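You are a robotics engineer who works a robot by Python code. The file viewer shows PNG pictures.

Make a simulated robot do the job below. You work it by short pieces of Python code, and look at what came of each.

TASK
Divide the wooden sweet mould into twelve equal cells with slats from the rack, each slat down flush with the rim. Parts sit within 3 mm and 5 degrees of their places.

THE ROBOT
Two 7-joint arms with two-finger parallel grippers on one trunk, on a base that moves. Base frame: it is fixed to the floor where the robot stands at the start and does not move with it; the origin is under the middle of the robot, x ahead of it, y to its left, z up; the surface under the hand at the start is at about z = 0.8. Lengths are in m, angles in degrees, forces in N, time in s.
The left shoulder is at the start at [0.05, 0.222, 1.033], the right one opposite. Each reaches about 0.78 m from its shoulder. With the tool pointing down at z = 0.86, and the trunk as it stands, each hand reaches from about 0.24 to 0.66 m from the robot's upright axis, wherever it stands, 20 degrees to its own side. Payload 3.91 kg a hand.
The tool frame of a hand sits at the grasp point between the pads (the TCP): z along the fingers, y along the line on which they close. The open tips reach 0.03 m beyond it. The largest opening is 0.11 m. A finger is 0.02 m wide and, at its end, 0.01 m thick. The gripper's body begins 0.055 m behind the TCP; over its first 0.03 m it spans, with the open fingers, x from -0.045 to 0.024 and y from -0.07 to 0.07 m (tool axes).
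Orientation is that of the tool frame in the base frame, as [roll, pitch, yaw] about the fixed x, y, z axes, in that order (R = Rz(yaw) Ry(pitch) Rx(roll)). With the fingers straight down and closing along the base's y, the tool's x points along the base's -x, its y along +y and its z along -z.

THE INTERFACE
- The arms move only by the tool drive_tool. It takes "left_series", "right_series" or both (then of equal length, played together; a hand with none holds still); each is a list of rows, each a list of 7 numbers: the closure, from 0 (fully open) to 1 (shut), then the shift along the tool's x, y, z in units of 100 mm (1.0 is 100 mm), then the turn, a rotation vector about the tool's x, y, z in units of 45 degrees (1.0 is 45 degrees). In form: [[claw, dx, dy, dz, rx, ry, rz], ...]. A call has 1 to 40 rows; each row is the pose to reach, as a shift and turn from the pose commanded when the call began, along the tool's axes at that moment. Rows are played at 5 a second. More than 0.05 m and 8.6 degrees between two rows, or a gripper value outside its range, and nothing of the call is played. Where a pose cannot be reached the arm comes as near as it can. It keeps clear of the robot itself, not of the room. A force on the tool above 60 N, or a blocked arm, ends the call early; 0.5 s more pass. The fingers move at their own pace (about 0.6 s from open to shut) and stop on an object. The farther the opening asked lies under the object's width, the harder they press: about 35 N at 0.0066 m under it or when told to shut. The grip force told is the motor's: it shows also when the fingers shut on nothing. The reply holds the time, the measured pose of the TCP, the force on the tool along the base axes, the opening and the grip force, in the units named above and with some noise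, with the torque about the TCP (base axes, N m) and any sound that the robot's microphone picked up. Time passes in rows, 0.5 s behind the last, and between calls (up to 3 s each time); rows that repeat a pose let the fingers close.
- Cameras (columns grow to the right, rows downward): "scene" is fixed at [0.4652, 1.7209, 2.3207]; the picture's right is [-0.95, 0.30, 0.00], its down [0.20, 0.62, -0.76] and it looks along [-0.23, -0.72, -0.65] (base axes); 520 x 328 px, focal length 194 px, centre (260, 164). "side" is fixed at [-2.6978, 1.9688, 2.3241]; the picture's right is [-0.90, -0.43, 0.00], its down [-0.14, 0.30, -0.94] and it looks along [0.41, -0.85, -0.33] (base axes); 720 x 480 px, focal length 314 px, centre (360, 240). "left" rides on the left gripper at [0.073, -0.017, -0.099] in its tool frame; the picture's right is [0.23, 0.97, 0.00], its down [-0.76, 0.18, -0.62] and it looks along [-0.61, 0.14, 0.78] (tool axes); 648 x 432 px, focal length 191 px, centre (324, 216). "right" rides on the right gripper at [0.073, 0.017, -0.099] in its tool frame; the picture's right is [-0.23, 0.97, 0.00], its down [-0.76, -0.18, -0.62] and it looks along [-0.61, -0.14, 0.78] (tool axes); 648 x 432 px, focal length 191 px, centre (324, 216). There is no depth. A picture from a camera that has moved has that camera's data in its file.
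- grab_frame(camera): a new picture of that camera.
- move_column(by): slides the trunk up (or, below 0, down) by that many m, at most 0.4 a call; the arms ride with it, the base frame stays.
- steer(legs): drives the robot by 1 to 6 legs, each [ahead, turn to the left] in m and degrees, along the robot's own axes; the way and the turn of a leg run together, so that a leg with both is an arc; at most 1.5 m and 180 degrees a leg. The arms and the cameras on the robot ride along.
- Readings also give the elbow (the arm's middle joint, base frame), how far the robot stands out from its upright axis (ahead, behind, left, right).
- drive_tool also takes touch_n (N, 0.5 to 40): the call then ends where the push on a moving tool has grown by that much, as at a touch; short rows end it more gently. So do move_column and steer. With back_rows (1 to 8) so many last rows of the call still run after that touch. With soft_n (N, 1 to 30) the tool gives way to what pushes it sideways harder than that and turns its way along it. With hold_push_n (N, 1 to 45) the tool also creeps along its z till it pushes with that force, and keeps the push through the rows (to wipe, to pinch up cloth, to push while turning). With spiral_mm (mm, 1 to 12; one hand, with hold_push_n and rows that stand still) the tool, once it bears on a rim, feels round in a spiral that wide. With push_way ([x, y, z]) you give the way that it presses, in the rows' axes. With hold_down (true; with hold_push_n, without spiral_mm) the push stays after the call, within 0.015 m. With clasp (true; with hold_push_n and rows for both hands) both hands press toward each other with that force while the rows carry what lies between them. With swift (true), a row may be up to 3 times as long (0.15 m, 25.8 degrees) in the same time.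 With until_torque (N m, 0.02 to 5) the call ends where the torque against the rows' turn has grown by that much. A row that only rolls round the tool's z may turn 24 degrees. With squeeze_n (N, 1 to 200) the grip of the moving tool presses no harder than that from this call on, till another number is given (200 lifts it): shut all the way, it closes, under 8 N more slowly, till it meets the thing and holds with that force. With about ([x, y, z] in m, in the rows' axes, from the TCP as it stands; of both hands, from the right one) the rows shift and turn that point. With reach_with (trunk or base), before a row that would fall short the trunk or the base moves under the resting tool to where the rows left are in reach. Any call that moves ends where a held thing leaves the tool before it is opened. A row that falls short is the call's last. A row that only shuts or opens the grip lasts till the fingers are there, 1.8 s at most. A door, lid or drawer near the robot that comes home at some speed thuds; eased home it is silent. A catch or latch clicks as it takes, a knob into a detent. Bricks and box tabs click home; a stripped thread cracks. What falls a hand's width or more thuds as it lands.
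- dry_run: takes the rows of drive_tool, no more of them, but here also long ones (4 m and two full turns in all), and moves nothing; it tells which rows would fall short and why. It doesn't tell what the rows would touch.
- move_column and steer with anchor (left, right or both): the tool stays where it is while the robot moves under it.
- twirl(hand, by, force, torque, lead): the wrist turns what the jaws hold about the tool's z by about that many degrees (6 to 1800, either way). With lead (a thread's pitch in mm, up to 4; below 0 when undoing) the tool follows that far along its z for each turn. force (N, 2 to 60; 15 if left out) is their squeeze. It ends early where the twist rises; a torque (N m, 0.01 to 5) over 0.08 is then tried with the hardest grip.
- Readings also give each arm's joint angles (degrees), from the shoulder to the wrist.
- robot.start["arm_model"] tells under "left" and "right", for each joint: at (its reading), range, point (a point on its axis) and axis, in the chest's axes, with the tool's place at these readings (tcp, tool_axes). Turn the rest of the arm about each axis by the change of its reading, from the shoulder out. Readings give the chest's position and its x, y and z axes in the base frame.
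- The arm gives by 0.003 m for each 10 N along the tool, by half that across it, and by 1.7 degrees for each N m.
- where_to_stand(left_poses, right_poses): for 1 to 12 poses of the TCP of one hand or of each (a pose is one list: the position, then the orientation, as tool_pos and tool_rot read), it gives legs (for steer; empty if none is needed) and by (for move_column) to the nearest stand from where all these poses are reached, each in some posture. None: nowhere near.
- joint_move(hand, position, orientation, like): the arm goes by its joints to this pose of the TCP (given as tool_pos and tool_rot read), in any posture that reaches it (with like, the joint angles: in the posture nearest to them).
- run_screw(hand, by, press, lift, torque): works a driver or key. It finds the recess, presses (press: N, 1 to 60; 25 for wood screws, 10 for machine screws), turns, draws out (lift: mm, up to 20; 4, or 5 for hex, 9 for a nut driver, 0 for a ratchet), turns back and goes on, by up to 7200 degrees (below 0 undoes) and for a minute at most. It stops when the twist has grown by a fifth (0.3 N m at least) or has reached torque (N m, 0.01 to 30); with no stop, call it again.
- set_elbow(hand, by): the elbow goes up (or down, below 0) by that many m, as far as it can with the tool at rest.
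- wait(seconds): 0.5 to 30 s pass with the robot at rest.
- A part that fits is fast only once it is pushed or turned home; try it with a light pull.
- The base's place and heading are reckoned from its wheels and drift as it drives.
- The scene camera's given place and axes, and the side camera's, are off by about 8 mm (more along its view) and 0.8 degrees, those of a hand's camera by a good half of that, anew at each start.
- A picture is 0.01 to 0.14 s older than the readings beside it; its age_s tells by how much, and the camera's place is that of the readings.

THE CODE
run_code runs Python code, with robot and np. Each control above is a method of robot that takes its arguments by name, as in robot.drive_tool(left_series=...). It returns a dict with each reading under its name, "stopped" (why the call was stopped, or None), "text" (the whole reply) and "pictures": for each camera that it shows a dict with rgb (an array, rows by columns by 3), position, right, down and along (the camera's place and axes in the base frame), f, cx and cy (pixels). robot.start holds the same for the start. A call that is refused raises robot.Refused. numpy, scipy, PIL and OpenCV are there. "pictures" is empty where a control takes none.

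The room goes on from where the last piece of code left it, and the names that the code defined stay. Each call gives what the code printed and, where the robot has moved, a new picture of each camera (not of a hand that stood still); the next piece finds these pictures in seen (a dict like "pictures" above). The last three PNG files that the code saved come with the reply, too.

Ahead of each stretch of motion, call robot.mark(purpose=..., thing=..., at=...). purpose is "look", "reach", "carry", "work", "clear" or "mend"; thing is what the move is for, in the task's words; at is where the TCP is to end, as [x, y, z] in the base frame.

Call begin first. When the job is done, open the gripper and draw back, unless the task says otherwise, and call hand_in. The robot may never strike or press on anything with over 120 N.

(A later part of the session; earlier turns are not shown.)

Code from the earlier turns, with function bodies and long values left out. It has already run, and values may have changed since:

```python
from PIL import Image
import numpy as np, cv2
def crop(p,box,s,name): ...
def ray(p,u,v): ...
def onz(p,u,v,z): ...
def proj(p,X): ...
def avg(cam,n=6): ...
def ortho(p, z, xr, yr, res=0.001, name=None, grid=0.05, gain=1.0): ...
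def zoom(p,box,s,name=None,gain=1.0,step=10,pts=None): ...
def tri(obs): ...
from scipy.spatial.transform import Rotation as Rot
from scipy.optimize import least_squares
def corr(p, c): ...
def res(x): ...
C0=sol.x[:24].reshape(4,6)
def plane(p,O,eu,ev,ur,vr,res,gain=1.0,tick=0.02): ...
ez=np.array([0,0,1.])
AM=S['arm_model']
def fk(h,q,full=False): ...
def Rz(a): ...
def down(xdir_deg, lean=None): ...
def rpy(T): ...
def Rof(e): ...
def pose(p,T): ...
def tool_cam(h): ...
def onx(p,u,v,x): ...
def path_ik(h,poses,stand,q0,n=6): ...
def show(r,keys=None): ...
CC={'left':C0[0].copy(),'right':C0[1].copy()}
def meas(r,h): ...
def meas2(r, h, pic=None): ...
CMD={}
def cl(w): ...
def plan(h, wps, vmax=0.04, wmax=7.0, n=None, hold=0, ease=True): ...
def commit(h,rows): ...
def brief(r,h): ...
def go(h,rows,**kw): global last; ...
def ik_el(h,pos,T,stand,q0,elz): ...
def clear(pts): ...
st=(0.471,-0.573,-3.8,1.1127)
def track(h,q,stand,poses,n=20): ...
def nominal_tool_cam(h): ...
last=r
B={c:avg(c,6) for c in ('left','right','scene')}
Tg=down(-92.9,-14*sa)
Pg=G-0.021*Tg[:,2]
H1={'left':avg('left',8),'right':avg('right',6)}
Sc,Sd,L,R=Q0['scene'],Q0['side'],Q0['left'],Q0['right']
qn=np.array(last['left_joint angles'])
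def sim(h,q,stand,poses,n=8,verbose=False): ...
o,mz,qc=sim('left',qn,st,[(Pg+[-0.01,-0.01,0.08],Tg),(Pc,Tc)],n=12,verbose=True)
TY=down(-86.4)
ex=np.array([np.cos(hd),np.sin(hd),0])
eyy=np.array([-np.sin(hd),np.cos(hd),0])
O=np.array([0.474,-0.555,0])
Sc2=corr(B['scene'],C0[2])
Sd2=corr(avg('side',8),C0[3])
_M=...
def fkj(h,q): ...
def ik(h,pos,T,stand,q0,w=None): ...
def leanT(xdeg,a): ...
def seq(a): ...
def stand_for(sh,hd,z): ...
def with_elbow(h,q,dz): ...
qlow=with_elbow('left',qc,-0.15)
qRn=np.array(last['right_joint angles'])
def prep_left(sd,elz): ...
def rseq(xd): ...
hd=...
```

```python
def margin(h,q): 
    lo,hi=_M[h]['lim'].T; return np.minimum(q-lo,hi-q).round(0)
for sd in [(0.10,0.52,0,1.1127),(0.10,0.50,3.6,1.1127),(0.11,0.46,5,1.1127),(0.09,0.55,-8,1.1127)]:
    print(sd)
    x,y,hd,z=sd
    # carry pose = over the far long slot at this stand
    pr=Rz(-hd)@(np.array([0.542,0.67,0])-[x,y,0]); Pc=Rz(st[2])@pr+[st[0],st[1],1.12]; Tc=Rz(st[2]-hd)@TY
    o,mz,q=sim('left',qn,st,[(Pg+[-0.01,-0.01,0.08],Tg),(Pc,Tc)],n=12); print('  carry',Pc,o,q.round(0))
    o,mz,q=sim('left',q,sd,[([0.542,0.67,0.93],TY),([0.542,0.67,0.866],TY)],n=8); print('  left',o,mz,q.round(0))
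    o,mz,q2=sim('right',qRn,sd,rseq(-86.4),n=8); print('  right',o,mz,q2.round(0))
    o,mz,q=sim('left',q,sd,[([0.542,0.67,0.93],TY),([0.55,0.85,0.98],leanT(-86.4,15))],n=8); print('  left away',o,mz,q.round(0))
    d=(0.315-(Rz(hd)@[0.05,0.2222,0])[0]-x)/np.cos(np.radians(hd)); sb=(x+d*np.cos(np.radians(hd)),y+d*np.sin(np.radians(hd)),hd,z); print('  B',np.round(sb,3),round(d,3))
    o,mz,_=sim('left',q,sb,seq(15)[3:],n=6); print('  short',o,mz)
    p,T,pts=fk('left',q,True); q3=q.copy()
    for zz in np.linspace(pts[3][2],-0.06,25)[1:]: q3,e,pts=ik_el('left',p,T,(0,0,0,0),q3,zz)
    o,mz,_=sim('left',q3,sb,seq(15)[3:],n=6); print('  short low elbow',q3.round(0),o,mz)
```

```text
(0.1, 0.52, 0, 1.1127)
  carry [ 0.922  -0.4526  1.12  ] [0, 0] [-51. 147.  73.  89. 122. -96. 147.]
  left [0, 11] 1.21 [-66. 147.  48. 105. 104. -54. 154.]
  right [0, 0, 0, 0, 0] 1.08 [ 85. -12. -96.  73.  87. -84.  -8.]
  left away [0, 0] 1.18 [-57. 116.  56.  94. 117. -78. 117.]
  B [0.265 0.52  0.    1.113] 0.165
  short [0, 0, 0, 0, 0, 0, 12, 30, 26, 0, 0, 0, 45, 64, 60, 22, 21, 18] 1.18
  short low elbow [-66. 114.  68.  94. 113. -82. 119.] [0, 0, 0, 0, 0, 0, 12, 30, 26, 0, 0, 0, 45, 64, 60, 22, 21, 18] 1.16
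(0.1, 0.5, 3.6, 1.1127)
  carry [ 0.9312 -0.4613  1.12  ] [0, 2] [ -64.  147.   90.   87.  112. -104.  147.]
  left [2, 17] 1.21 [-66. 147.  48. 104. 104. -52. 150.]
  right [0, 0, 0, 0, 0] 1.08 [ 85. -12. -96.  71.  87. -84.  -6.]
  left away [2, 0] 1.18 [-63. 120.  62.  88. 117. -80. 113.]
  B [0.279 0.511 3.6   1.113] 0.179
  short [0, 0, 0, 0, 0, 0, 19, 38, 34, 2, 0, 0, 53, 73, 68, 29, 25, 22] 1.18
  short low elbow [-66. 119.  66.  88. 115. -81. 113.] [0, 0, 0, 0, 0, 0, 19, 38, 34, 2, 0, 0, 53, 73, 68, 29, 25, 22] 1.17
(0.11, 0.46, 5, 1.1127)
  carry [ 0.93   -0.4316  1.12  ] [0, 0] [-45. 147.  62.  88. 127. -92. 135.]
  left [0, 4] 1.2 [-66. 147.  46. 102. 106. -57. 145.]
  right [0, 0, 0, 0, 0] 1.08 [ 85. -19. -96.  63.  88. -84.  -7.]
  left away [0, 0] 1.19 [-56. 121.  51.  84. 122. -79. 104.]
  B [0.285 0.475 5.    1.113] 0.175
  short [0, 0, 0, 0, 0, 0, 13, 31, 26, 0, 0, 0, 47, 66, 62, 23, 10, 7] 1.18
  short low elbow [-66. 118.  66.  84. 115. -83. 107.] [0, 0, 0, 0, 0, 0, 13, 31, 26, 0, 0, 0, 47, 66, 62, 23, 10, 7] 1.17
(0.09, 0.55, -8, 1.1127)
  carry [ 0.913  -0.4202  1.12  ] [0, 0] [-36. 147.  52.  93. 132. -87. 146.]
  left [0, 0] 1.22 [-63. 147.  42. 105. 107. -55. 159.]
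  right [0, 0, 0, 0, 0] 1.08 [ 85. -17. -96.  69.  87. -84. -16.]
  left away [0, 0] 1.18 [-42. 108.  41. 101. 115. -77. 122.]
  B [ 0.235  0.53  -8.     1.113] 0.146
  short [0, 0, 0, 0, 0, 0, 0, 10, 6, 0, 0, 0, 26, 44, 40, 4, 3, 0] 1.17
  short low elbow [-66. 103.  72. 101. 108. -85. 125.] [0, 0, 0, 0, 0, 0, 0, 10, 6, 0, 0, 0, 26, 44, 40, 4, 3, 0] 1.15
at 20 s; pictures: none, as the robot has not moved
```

```python
sd=(0.10,0.52,0,1.1127); x,y,hd,z=sd
for cp in [(0.30,0.38),(0.34,0.45),(0.36,0.52),(0.38,0.40)]:
  for cz in (1.11,):
    Pc=Rz(st[2])@np.array([cp[0],cp[1],0])+[st[0],st[1],cz]; Tc=Rz(st[2]-hd)@TY
    o,mz,q=sim('left',qn,st,[(Pg+[-0.01,-0.01,0.08],Tg),(Pc,Tc)],n=12); print(cp,'carry',Pc,o,q.round(0))
    P0=np.array([x+cp[0],y+cp[1],cz])
    for via in ([P0[0]+0.03,P0[1],0.96],[0.5,0.85,0.96]):
        o,mz,q1=sim('left',q,sd,[(via,TY)],n=15)
        o2,mz,q2=sim('left',q1,sd,[([0.542,0.67,0.92],TY),([0.542,0.67,0.866],TY)],n=10); print('   via',np.round(via,2),q1.round(0),o,o2,mz,q2.round(0))
        p,T,pts=fk('left',q1,True); q3=q1.copy()
        for zz in np.linspace(pts[3][2],-0.05,25)[1:]: q3,e,pts=ik_el('left',p,T,(0,0,0,0),q3,zz)
        o2,mz,q2=sim('left',q3,sd,[([0.542,0.67,0.92],TY),([0.542,0.67,0.866],TY)],n=10); print('      lowered',q3.round(0),o2,mz,q2.round(0))
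        o,mz,q4=sim('left',q2,sd,[([0.542,0.67,0.93],TY),([0.55,0.85,0.98],leanT(-86.4,15))],n=8)
        o,mz,_=sim('left',q4,(0.265,0.52,0,z),seq(15)[3:],n=6); print('      short',o,mz)
```

```text
(0.3, 0.38) carry [ 0.7955 -0.2137  1.11  ] [0, 0] [ 12. 147. -12. 115. 144. -75.  98.]
   via [0.43 0.9  0.96] [-10. 141. -14. 121. 131. -48. 106.] [0] [0, 11] 1.21 [-66. 147.  48. 105. 104. -54. 154.]
      lowered [-66.  92.  73. 121.  94. -96. 126.] [0, 11] 1.13 [-66. 147.  48. 105. 104. -54. 154.]
      short [0, 0, 0, 0, 0, 0, 12, 30, 26, 0, 0, 0, 45, 64, 60, 22, 21, 18] 1.18
   via [0.5  0.85 0.96] [-26. 147.   2. 110. 138. -49. 111.] [0] [0, 11] 1.21 [-66. 147.  48. 105. 104. -54. 154.]
      lowered [-66. 110.  69. 110.  98. -88. 132.] [0, 11] 1.16 [-66. 147.  48. 105. 104. -54. 154.]
      short [0, 0, 0, 0, 0, 0, 12, 30, 26, 0, 0, 0, 45, 64, 60, 22, 21, 18] 1.18
(0.34, 0.45) carry [ 0.8401 -0.1465  1.11  ] [0, 0] [  2. 146. -17.  98. 146. -75.  84.]
   via [0.47 0.97 0.96] [-18. 139. -16. 103. 138. -52.  90.] [0] [0, 11] 1.21 [-66. 147.  48. 105. 104. -54. 154.]
      lowered [-66.  94.  72. 104.  93. -95. 111.] [0, 11] 1.13 [-66. 147.  48. 105. 104. -54. 154.]
      short [0, 0, 0, 0, 0, 0, 12, 30, 26, 0, 0, 0, 45, 64, 60, 22, 21, 18] 1.18
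   via [0.5  0.85 0.96] [-26. 147.   2. 110. 138. -49. 111.] [0] [0, 11] 1.21 [-66. 147.  48. 105. 104. -54. 154.]
      lowered [-66. 110.  69. 110.  98. -88. 132.] [0, 11] 1.16 [-66. 147.  48. 105. 104. -54. 154.]
      short [0, 0, 0, 0, 0, 0, 12, 30, 26, 0, 0, 0, 45, 64, 60, 22, 21, 18] 1.18
(0.36, 0.52) carry [ 0.8647 -0.078   1.11  ] [0, 0] [ -6. 140. -17.  82. 143. -80.  75.]
   via [0.49 1.04 0.96] [-23. 132. -14.  87. 139. -59.  80.] [0] [0, 11] 1.21 [-66. 147.  48. 105. 104. -54. 154.]
      lowered [-66.  97.  70.  87.  92. -94.  97.] [0, 11] 1.13 [-66. 147.  48. 105. 104. -54. 154.]
      short [0, 0, 0, 0, 0, 0, 12, 30, 26, 0, 0, 0, 45, 64, 60, 22, 21, 18] 1.18
   via [0.5  0.85 0.96] [-26. 147.   2. 110. 138. -49. 111.] [0] [0, 11] 1.21 [-66. 147.  48. 105. 104. -54. 154.]
      lowered [-66. 110.  69. 110.  98. -88. 132.] [0, 11] 1.16 [-66. 147.  48. 105. 104. -54. 154.]
      short [0, 0, 0, 0, 0, 0, 12, 30, 26, 0, 0, 0, 45, 64, 60, 22, 21, 18] 1.18
(0.38, 0.4) carry [ 0.8767 -0.1991  1.11  ] [0, 0] [ -6. 147.  -5.  97. 147. -75.  93.]
   via [0.51 0.92 0.96] [-26. 143.  -5. 101. 140. -52.  97.] [0] [0, 11] 1.21 [-66. 147.  48. 105. 104. -54. 154.]
      lowered [-66. 105.  69. 101.  96. -90. 119.] [0, 11] 1.15 [-66. 147.  48. 105. 104. -54. 154.]
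      short [0, 0, 0, 0, 0, 0, 12, 30, 26, 0, 0, 0, 45, 64, 60, 22, 21, 18] 1.18
   via [0.5  0.85 0.96] [-26. 147.   2. 110. 138. -49. 111.] [0] [0, 11] 1.21 [-66. 147.  48. 105. 104. -54. 154.]
      lowered [-66. 110.  69. 110.  98. -88. 132.] [0, 11] 1.16 [-66. 147.  48. 105. 104. -54. 154.]
      short [0, 0, 0, 0, 0, 0, 12, 30, 26, 0, 0, 0, 45, 64, 60, 22, 21, 18] 1.18
at 20 s; pictures: none, as the robot has not moved
```

```python
sd=(0.10,0.52,0,1.1127); x,y,hd,z=sd
cp=(0.28,0.40); cz=1.11
Pc=Rz(st[2])@np.array([cp[0],cp[1],0])+[st[0],st[1],cz]; Tc=Rz(st[2]-hd)@TY
o,mz,qc=sim('left',qn,st,[(Pg+[-0.01,-0.01,0.08],Tg),(Pc,Tc)],n=12); print(Pc,o,qc.round(0))
for hz in (0.95,0.98):
 for elz in (1.06,1.1,1.15,1.2):
  for q0 in ([50,55,-45,105,70,-100,140],[110,60,-110,105,90,-80,140]):
    q,e,pts=ik_el('left',[0.535,0.67,hz],TY,sd,np.array(q0,float),elz)
    dev=[];tilt=[];low=[]
    p0=fk('left',qc)[0]; p1=fk('left',q)[0]
    for s in np.linspace(0,1,21):
        p,T=fk('left',qc+(q-qc)*s); dev.append(np.linalg.norm(p-(p0+(p1-p0)*s))); tilt.append(np.degrees(np.arccos(-T[2,2]))); low.append(min((p+T@[a,0,0.043])[2] for a in (-0.15,0.15))+z)
    o2,mz,q2=sim('left',q,sd,[([0.542,0.67,0.92],TY),([0.542,0.67,0.866],TY)],n=6)
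    o,mz2,q4=sim('left',q2,sd,[([0.542,0.67,0.93],TY),([0.55,0.85,0.98],leanT(-86.4,15))],n=8)
    o3,mz3,_=sim('left',q4,(0.265,0.52,0,z),seq(15)[3:],n=6)
    print(hz,elz,q.round(0),round(e,1),'dev %.2f tilt %.0f low %.3f'%(max(dev),max(tilt),min(low)),o2,q2.round(0),max(o),max(o3),mz3)
```

```text
[ 0.7769 -0.1924  1.11  ] [0, 0] [ 17. 147. -18. 116. 143. -76.  94.]
code32:13: RuntimeWarning: invalid value encountered in arccos
  p,T=fk('left',qc+(q-qc)*s); dev.append(np.linalg.norm(p-(p0+(p1-p0)*s))); tilt.append(np.degrees(np.arccos(-T[2,2]))); low.append(min((p+T@[a,0,0.043])[2] for a in (-0.15,0.15))+z)
0.95 1.06 [  76.   37.  -67.  104.   82. -107.  157.] 0.0 dev 0.13 tilt nan low 0.853 [0, 0] [ 68.  37. -72. 101.  74. -97. 154.] 0 0 0.99
0.95 1.06 [  76.   37.  -67.  104.   82. -107.  157.] 0.0 dev 0.13 tilt nan low 0.853 [0, 0] [ 68.  37. -72. 101.  74. -97. 154.] 0 0 0.99
0.95 1.1 [ 86.  40. -80. 104.  89. -98. 157.] 0.0 dev 0.13 tilt nan low 0.847 [0, 0] [ 78.  39. -85. 101.  80. -89. 155.] 0 0 1.03
0.95 1.1 [ 86.  40. -80. 104.  89. -98. 157.] 0.0 dev 0.13 tilt nan low 0.847 [0, 0] [ 78.  39. -85. 101.  80. -89. 155.] 0 0 1.03
0.95 1.15 [ 99.  40. -97. 104.  97. -88. 157.] 0.0 dev 0.12 tilt nan low 0.837 [0, 0] [  91.   38. -102.  101.   89.  -79.  156.] 0 0 1.08
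0.95 1.15 [ 99.  40. -97. 104.  97. -88. 157.] 0.0 dev 0.12 tilt nan low 0.837 [0, 0] [  91.   38. -102.  101.   89.  -79.  156.] 0 0 1.08
0.95 1.2 [ 112.   37. -114.  104.  105.  -77.  155.] 0.0 dev 0.11 tilt nan low 0.828 [0, 0] [ 103.   35. -118.  101.   97.  -68.  156.] 0 0 1.1
0.95 1.2 [ 112.   37. -114.  104.  105.  -77.  155.] 0.0 dev 0.11 tilt nan low 0.828 [0, 0] [ 103.   35. -118.  101.   97.  -68.  156.] 0 0 1.1
0.98 1.06 [  76.   35.  -61.  103.   83. -113.  157.] 0.0 dev 0.13 tilt nan low 0.872 [0, 0] [  64.   36.  -67.  101.   71. -100.  153.] 0 0 0.97
0.98 1.06 [  76.   35.  -61.  103.   83. -113.  157.] 0.0 dev 0.13 tilt nan low 0.872 [0, 0] [  64.   36.  -67.  101.   71. -100.  153.] 0 0 0.97
0.98 1.1 [  86.   38.  -74.  103.   90. -104.  158.] 0.0 dev 0.13 tilt nan low 0.865 [0, 0] [ 74.  39. -81. 101.  78. -92. 155.] 0 0 1.02
0.98 1.1 [  86.   38.  -74.  103.   90. -104.  158.] 0.0 dev 0.13 tilt nan low 0.865 [0, 0] [ 74.  39. -81. 101.  78. -92. 155.] 0 0 1.02
0.98 1.15 [ 99.  40. -91. 103.  98. -93. 157.] 0.0 dev 0.12 tilt nan low 0.855 [0, 0] [ 88.  39. -97. 101.  86. -82. 156.] 0 0 1.08
0.98 1.15 [ 99.  40. -91. 103.  98. -93. 157.] 0.0 dev 0.12 tilt nan low 0.855 [0, 0] [ 88.  39. -97. 101.  86. -82. 156.] 0 0 1.08
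0.98 1.2 [ 112.   38. -108.  103.  106.  -83.  155.] 0.0 dev 0.11 tilt nan low 0.845 [0, 0] [ 100.   36. -114.  101.   95.  -71.  156.] 0 0 1.1
0.98 1.2 [ 112.   38. -108.  103.  106.  -83.  155.] 0.0 dev 0.11 tilt nan low 0.845 [0, 0] [ 100.   36. -114.  101.   95.  -71.  156.] 0 0 1.1
at 20 s; pictures: none, as the robot has not moved
```

```python
Pc=Rz(st[2])@np.array([0.29,0.37,0])+[st[0],st[1],1.12]; Tc=Rz(st[2])@TY
robot.mark(purpose="carry",thing="long slat to the mould",at=[0.542,0.67,0.866])
Tm=Rot.from_rotvec(0.4*Rot.from_matrix(Tg@Tc.T).as_rotvec()).as_matrix()@Tc
rows=plan('left',[(Pg+[-0.015,-0.01,0.07],Tg,None),([0.895,-0.14,1.04],Tm,None),(Pc,Tc,None)],vmax=0.035)
print(robot.dry_run(left_series=rows)['text'])
r=go('left',rows)
```

```text
every row is in reach
left t 23.4 stopped None pos [0.7872, -0.2229, 1.1177] rot [179.8, 0.1, -90.3] F [0.7, 0.2, 0.7] M [0.04, 0.01, -0.02] w 0.0071 g 35.1 
  q [16.1, 131.1, -1.1, 115.9, 133.1, -87.9, 111.9] elbow [0.5147, -0.1305, 1.3041] chest [0.4709, -0.5735, 1.112] cmd [ 0.7849 -0.223   1.12  ] [-180.     0.   -90.2]
   left joints allow a turn about the tool's z of [300.0, -70.0]
at 23 s; pictures: scene, left, side
```

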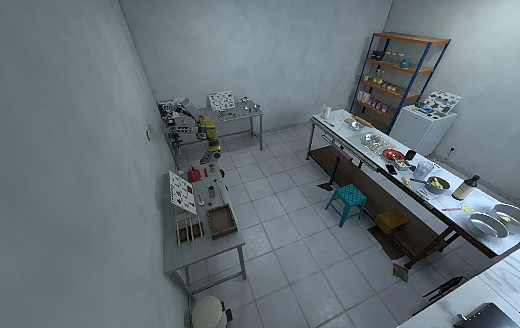

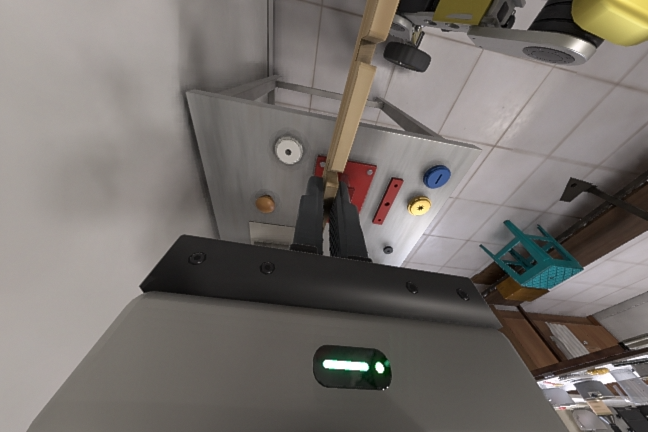

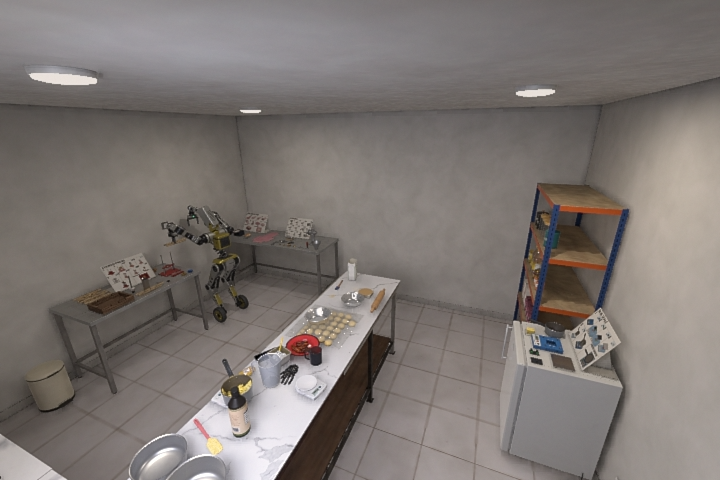

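```python
H2=avg('left',8)
r=robot.steer(legs=[[-0.69,-86.2],[-0.69,0]]); last=r; show(r)
```

```text
time: 30.9
left_tool_pos: [0.4333, 0.2625, 1.1167]
left_tool_rot: [-179.9, -0.1, -175.6]
left_wrist_force: [0.4, -0.2, -0.6]
left_wrist_torque: [0.03, 0.03, 0.02]
left_width: 0.0071
left_gripper_force: 35.3
left_joint angles: [16.5, 130.9, -1.4, 116.0, 133.0, -87.8, 111.9]
left_elbow: [0.5049, 0.5431, 1.3039]
right_tool_pos: [0.0894, 0.1458, 1.2334]
right_tool_rot: [180.0, 0.0, 90.9]
right_wrist_force: [0.1, 0.3, 0.5]
right_wrist_torque: [0.0, -0.02, -0.01]
right_width: 0.11
right_gripper_force: 0.1
right_joint angles: [126.6, 0.9, -80.9, 58.5, 118.9, -115.3, 67.2]
right_elbow: [-0.1406, 0.2554, 1.2925]
trunk travel left (down, up): [-0.354, 0.129]
robot x, y, heading: [0.0569, 0.5481, -89.0]
stands out: [0.448, 0.293, 0.519, 0.293]
chest position: [0.0589, 0.548, 1.1111]
chest axes: [[0.0164, -0.9999, -0.0002], [0.9999, 0.0164, 0.0], [0.0, -0.0002, 1.0]]
cut short: leg 1
at 31 s; pictures: scene, right, left, side
```

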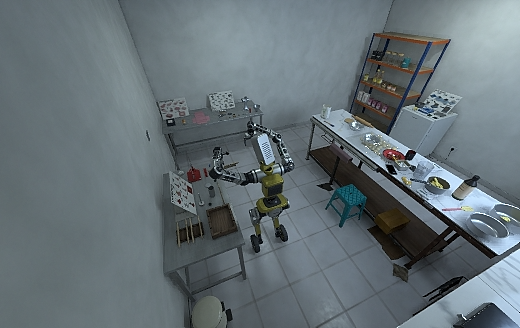

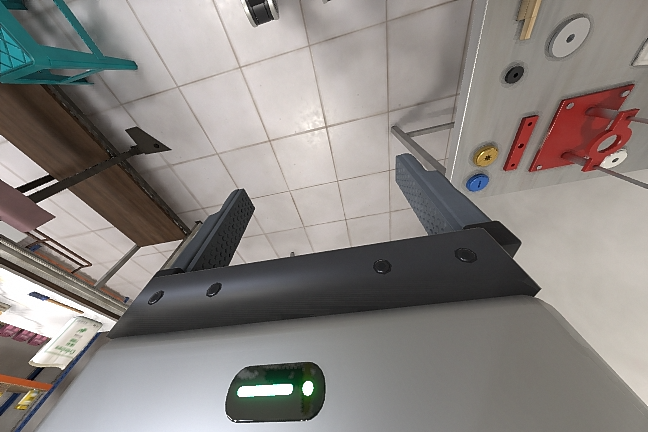

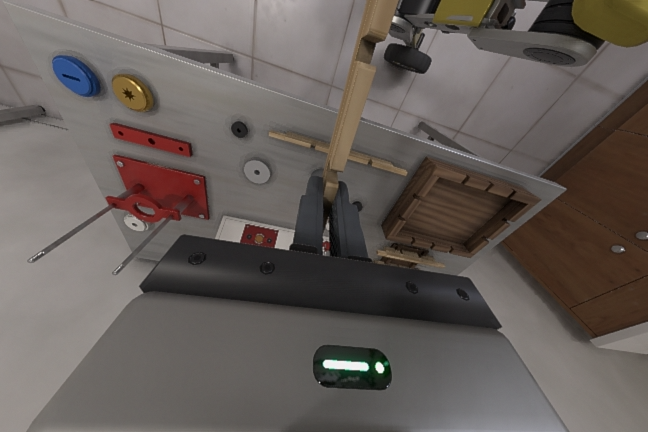

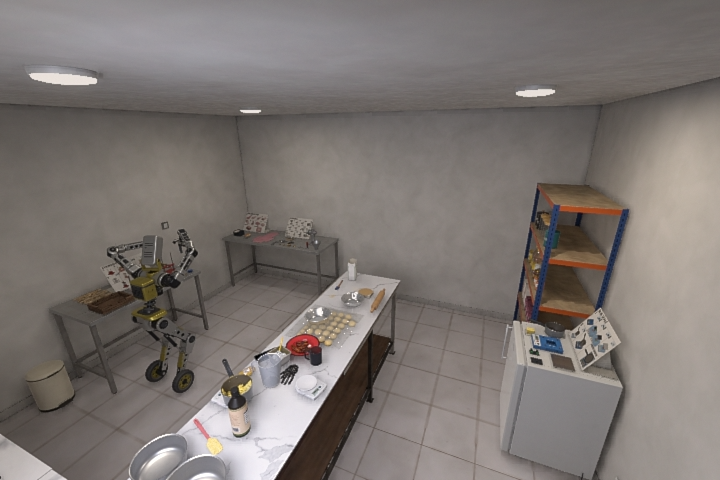

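```python
A4={'left':avg('left',8)}
L4=corr(A4['left'],CC['left'])
for nm,uv,z,ref in [('knob2',(239,130),0.807,(0.4944,0.1298)),('gold',(130.5,93),0.815,(0.4956,-0.0573)),('bar',(151,141.5),0.8035,(0.5816,-0.0426))]:
    print(nm,onz(L4,*uv,z),ref)
ortho(L4,0.856,(0.3,0.95),(0.1,0.95),0.0008,'a.png',gain=1.4)
zoom(A4['left'],(360,140,560,290),6,'b.png',1.6)
```

```text
knob2 [0.5079 0.1067 0.807 ] (0.4944, 0.1298)
gold [ 0.4985 -0.077   0.815 ] (0.4956, -0.0573)
bar [ 0.5884 -0.071   0.8035] (0.5816, -0.0426)
at 31 s; pictures: a.png, b.png
```

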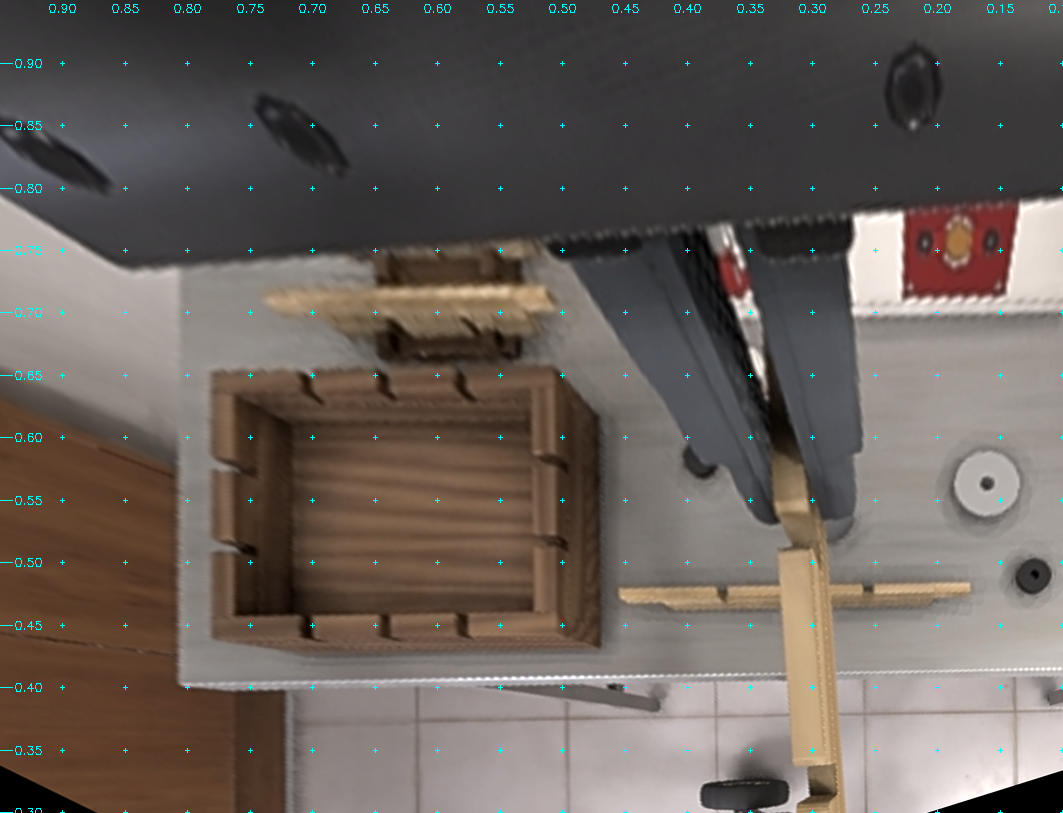

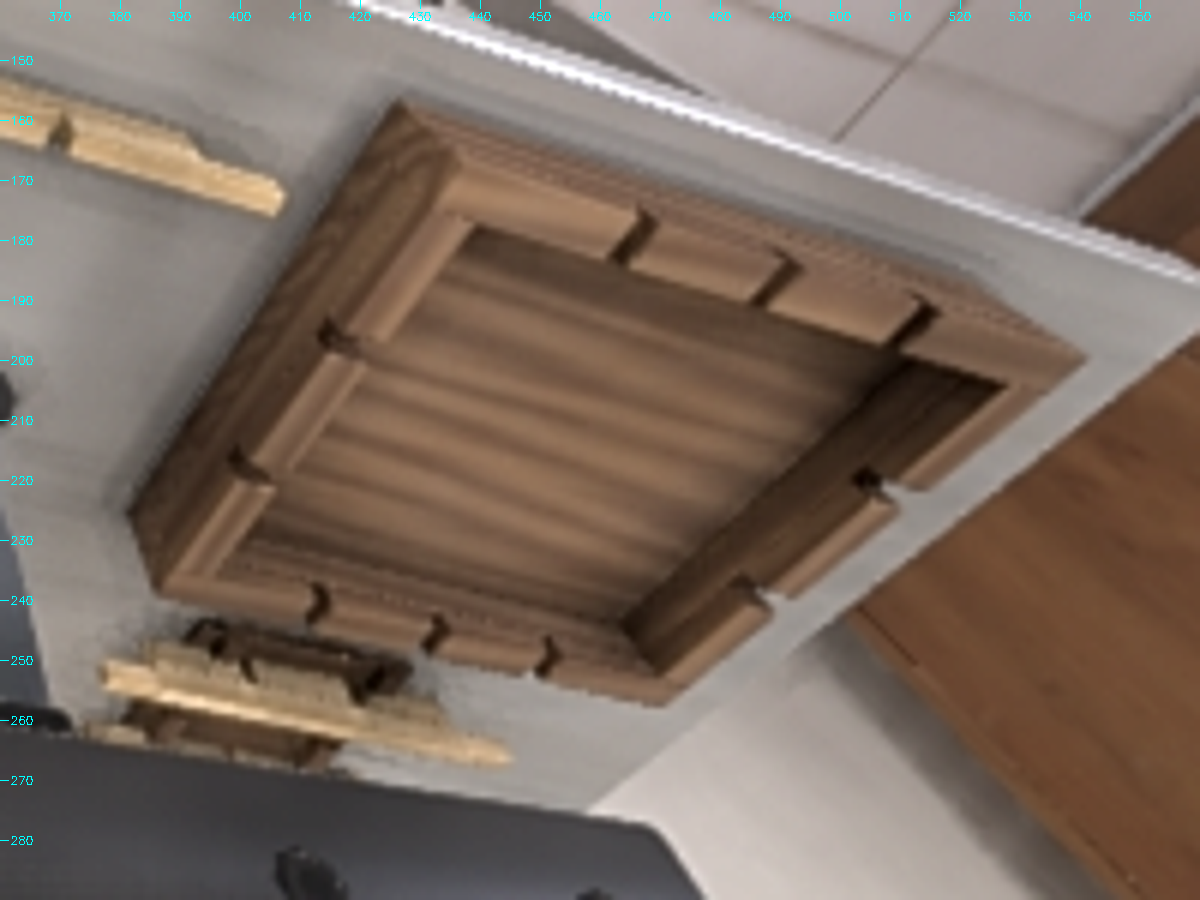

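```python
robot.mark(purpose="carry",thing="long slat to the mould",at=[0.578,0.641,0.866])
r=robot.steer(legs=[[0.045,87],[0.04,0]]); last=r; show(r)
```

```text
time: 35.7
left_tool_pos: [0.4275, 0.8794, 1.116]
left_tool_rot: [-179.9, -0.1, -88.2]
left_wrist_force: [0.0, 0.6, -1.2]
left_wrist_torque: [0.02, -0.01, -0.01]
left_width: 0.0071
left_gripper_force: 35.2
left_joint angles: [16.5, 130.9, -1.5, 116.0, 132.9, -87.7, 111.9]
left_elbow: [0.1506, 0.9649, 1.3021]
right_tool_pos: [0.5288, 0.5282, 1.234]
right_tool_rot: [-180.0, -0.1, 178.4]
right_wrist_force: [-0.2, 0.8, 0.0]
right_wrist_torque: [0.0, 0.01, 0.02]
right_width: 0.11
right_gripper_force: 0.1
right_joint angles: [126.6, 0.8, -80.8, 58.4, 118.8, -115.3, 67.2]
right_elbow: [0.4076, 0.3002, 1.293]
trunk travel left (down, up): [-0.354, 0.129]
robot x, y, heading: [0.1244, 0.5175, -1.5]
stands out: [0.448, 0.293, 0.519, 0.293]
chest position: [0.1269, 0.5184, 1.1119]
chest axes: [[0.9996, -0.0272, -0.0006], [0.0272, 0.9996, 0.0], [0.0006, 0.0, 1.0]]
at 36 s; pictures: scene, right, left, side
```

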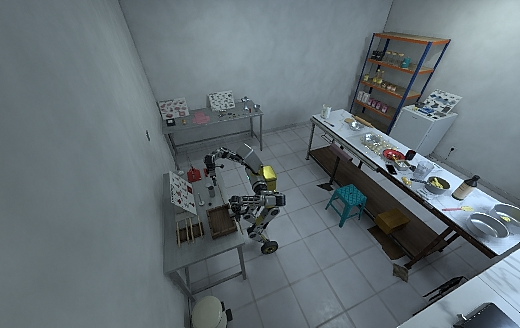

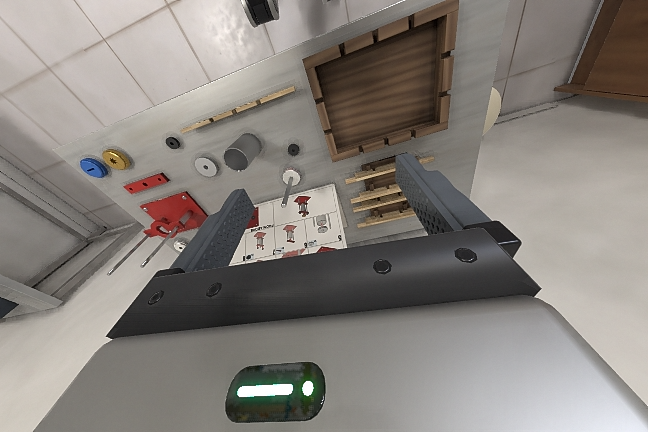

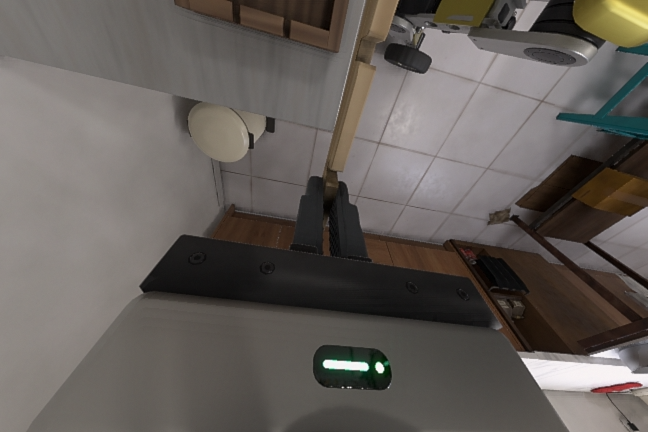

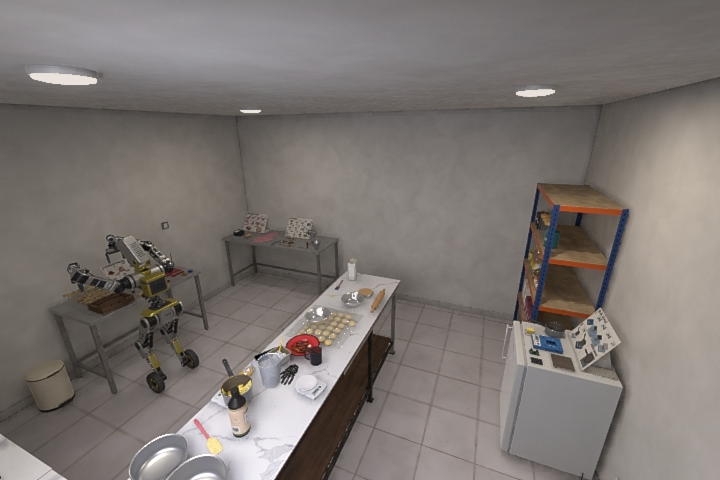

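```python
A5={c:avg(c,12) for c in ('left','right')}
R5=corr(A5['right'],CC['right']); L5=corr(A5['left'],CC['left'])
ortho(R5,0.856,(0.41,0.68),(0.48,0.81),0.0003,'a.png',gain=1.7,grid=0.02)
ortho(R5,0.84,(0.42,0.95),(0.12,0.85),0.0006,'b.png',gain=1.2)
ortho(L5,0.856,(0.41,0.68),(0.68,0.82),0.0003,'c.png',gain=1.7,grid=0.02)
```

```text
at 36 s; pictures: a.png, b.png, c.png
```

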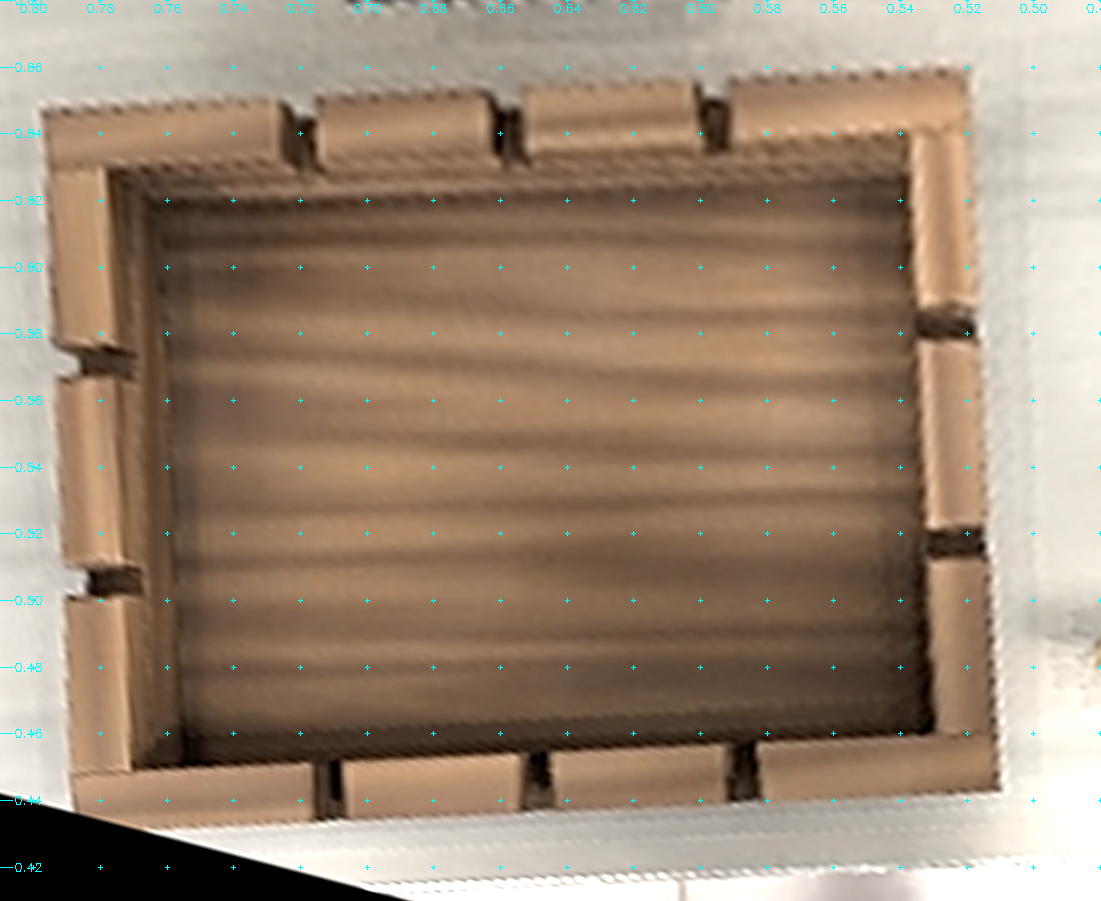

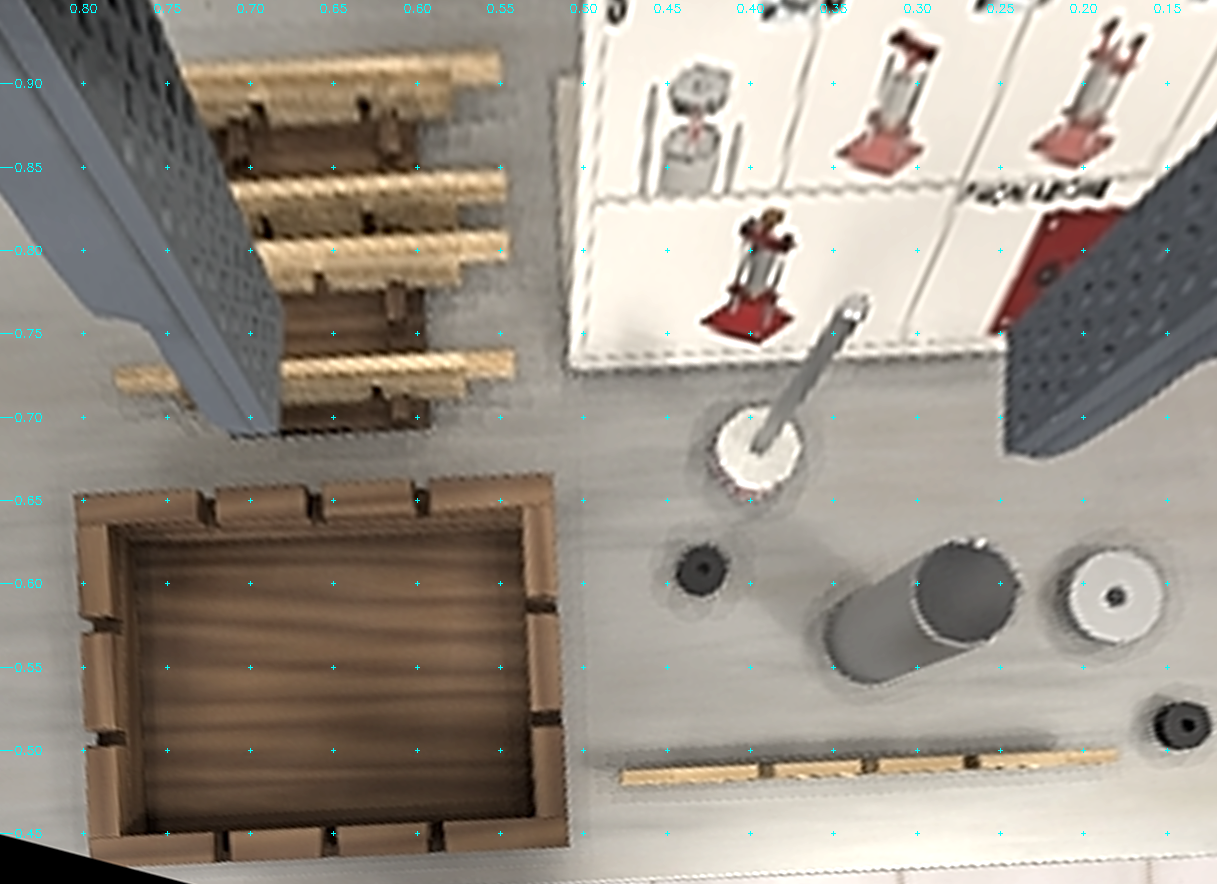

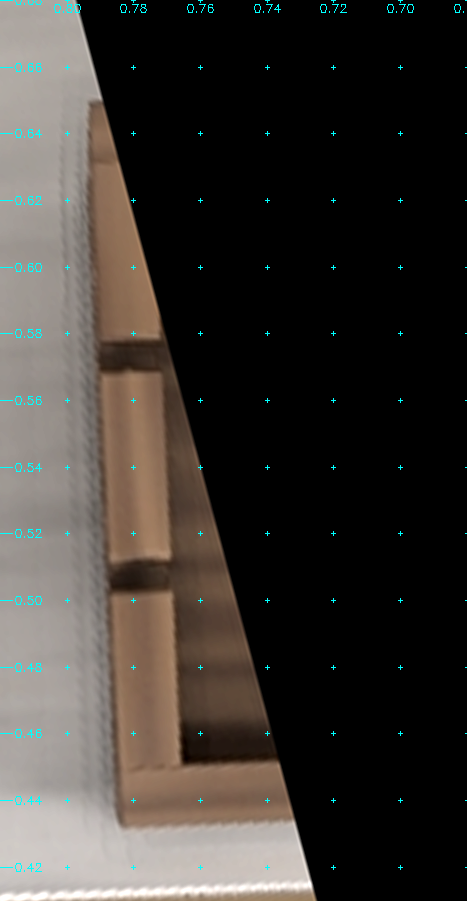

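```python
for h in ('left','right'): CMD[h]=meas2(last,h,A5[h])
sA=(0.1260,0.518,-1.55,1.112)
qn=np.array(last['left_joint angles'])
MY=2.35; TY=down(-90+MY)
def pole(xw,zw,T):
    x,y,hd,zc=sA; Rb=Rz(hd)
    def f(v):
        q=np.r_[v[0],90,v[1:]]; p,t=fk('left',q); p=Rb@p+[x,y,zc]
        return np.r_[(p[0]-xw)*1000,(p[2]-zw)*1000,np.degrees(Rot.from_matrix(T.T@Rb@t).as_rotvec())*2,(v[0]-20)*0.01]
    s=least_squares(f,[20,-10,115,95,-95,115]); q=np.r_[s.x[0],90,s.x[1:]]
    return Rb@fk('left',q)[0]+[x,y,zc],q
for xw in (0.41,0.43,0.44):
    p,q=pole(xw,0.955,TY); print(p,q.round(0),np.linalg.norm(fk('left',q,True)[2][5]-_M['left']['p'][1]))
    o,mz,q1=sim('left',qn,sA,[(p,TY)],n=10); print('  arrive',q1.round(0))
    pp,T,pts=fk('left',q1,True); q3=q1.copy()
    for zz in np.linspace(pts[3][2],-0.05,40)[1:]: q3,e,pts=ik_el('left',pp,T,(0,0,0,0),q3,zz)
    print('  lowered',q3.round(0),pts[3],fk('left',q1,True)[2][3])
    sim('left',q3,sA,[([0.579,0.655,0.93],TY),([0.579,0.655,0.866],TY)],n=12,verbose=True)
```

```text
[0.41   0.8298 0.955 ] [ 20.  90. -12. 138.  96. -96. 142.] 0.24766949678348527
  arrive [  0. 126.  -8. 138. 112. -59. 133.]
  lowered [  11.   79.    2.  138.   93. -107.  143.] [ 0.0797  0.5148 -0.05  ] [0.0688 0.4644 0.1732]
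    [0.579 0.655 0.93 ] [  65.   32.  -54.  100.   71. -114.  152.] 0.0 0.0 [0.427 0.875 1.01 ]
    [0.579 0.655 0.866] [  58.   33.  -58.   99.   65. -106.  149.] 0.0 0.0 [0.412 0.879 0.984]
[0.43   0.8513 0.955 ] [ 20.  90. -12. 132.  95. -96. 136.] 0.274302437109909
  arrive [ -1. 124.  -9. 132. 112. -61. 128.]
  lowered [  10.   79.    3.  132.   91. -107.  137.] [ 0.0794  0.5148 -0.05  ] [0.0723 0.4698 0.1649]
    [0.579 0.655 0.93 ] [  64.   32.  -54.  100.   71. -114.  152.] 0.0 0.1 [0.427 0.874 1.009]
    [0.579 0.655 0.866] [  58.   33.  -58.   99.   65. -106.  149.] 0.0 0.0 [0.412 0.879 0.983]
[0.44  0.864 0.955] [ 20.  90. -13. 129.  95. -96. 133.] 0.2886279537365231
  arrive [ -1. 123.  -9. 129. 112. -62. 125.]
  lowered [  10.   79.    3.  129.   90. -107.  134.] [ 0.0792  0.5148 -0.05  ] [0.0739 0.4728 0.1601]
    [0.579 0.655 0.93 ] [  64.   31.  -54.  100.   71. -114.  152.] 0.0 0.1 [0.427 0.874 1.008]
    [0.579 0.655 0.866] [  58.   33.  -57.   99.   65. -106.  149.] 0.0 0.0 [0.412 0.879 0.982]
at 36 s; pictures: none, as the robot has not moved
```

```python
robot.mark(purpose="carry",thing="long slat to the mould's far slots",at=[0.579,0.655,0.867])
r=go('left',plan('left',[([0.44,0.864,0.955],TY,None)],vmax=0.035))
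r=robot.set_elbow(hand='left',by=float(1.085-r['left_elbow'][2])); last=r; brief(r,'left')
```

```text
left t 37.3 stopped None pos [0.4406, 0.8663, 0.9555] rot [180.0, -0.1, -87.6] F [-0.1, 1.0, 0.4] M [-0.02, -0.02, 0.04] w 0.0071 g 35.2 
  q [-0.2, 122.1, -9.8, 128.6, 111.3, -63.5, 124.6] elbow [0.21, 0.9899, 1.2694] chest [0.1266, 0.5184, 1.1119] cmd [0.44  0.864 0.955] [180.     0.   -87.65]
   left joints allow a turn about the tool's z of [300.0, -60.0]
left t 38.9 stopped None pos [0.4402, 0.8672, 0.9549] rot [-179.9, 0.0, -87.6] F [0.4, 0.5, -0.3] M [0.02, -0.03, -0.01] w 0.0071 g 34.9 
  q [21.3, 92.0, -14.2, 128.4, 95.9, -94.4, 131.9] elbow [0.206, 1.0336, 1.1189] chest [0.1265, 0.5184, 1.1089] cmd [0.44  0.864 0.955] [180.     0.   -87.65]
   left hand out of reach, approached as far as the arm can row 1
at 39 s; pictures: scene, left, side
```

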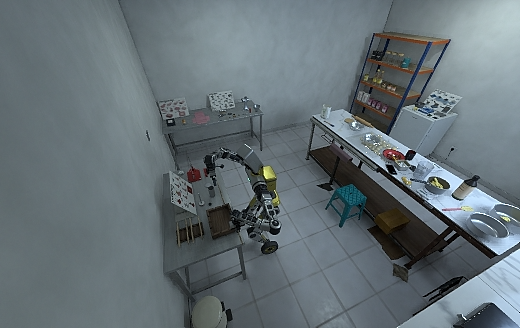

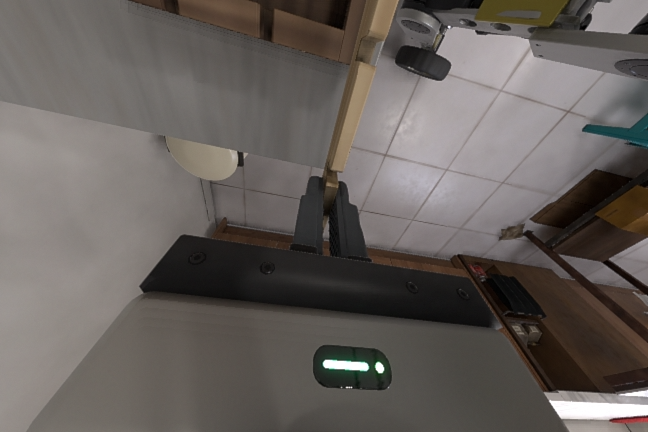

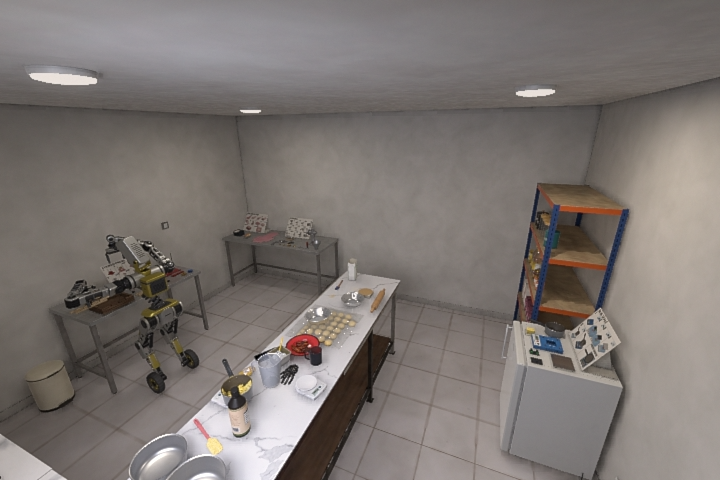

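```python
sA=(0.1262,0.518,-1.55,1.109)
qn=np.array(last['left_joint angles'])
hov=np.array([0.579,0.655,0.925])
sim('left',qn,sA,[(hov,TY),([0.579,0.655,0.866],TY)],n=20,verbose=True)
sim('left',qn,sA,[([0.46,0.83,0.93],TY),(hov,TY),([0.579,0.655,0.866],TY)],n=20,verbose=True)
rows=plan('left',[([0.46,0.83,0.932],TY,None),(hov,TY,None),([0.579,0.655,0.866],TY,None)],vmax=0.03)
print(robot.dry_run(left_series=rows)['text'])
```

```text
[0.579 0.655 0.925] [  64.   31.  -54.  100.   70. -114.  152.] 0.0 0.1 [0.427 0.874 1.004]
    [0.579 0.655 0.866] [  58.   32.  -57.  100.   65. -107.  149.] 0.0 0.0 [0.412 0.878 0.98 ]
    [0.46 0.83 0.93] [  31.   71.  -21.  128.   84. -109.  139.] 0.0 0.1 [0.258 1.016 1.03 ]
    [0.579 0.655 0.925] [  63.   31.  -53.  100.   70. -115.  151.] 0.0 0.1 [0.426 0.872 1.002]
    [0.579 0.655 0.866] [  57.   32.  -56.  100.   64. -107.  149.] 0.0 0.0 [0.412 0.877 0.978]
every row is in reach
at 39 s; pictures: scene, side
```

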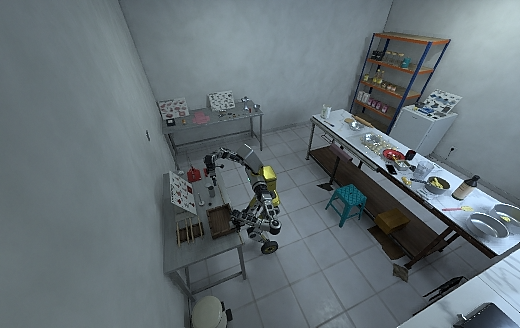

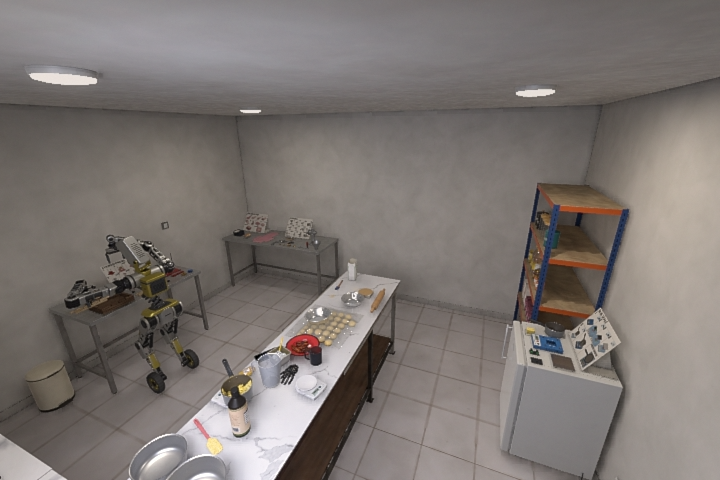

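```python
r=go('left',plan('left',[([0.565,0.675,0.928],TY,None),([0.579,0.655,0.915],TY,None)],vmax=0.03))
A6={c:avg(c,12) for c in ('left','right')}
zoom(A6['left'],(120,0,648,300),2.4,'a.png',1.7,step=20)
zoom(A6['right'],(280,0,480,180),6,'b.png',1.5)
```

```text
left t 41.4 stopped None pos [0.5815, 0.6539, 0.916] rot [180.0, 0.0, -87.6] F [0.2, 0.4, 0.5] M [-0.01, 0.01, 0.0] w 0.0071 g 35.3 
  q [74.2, 36.4, -70.1, 99.9, 79.1, -102.1, 154.0] elbow [0.432, 0.8929, 1.0483] chest [0.1271, 0.5171, 1.1111] cmd [0.579 0.655 0.915] [180.     0.   -87.65]
   left joints allow a turn about the tool's z of [320.0, -20.0]
at 41 s; pictures: scene, left, side, a.png, b.png
```

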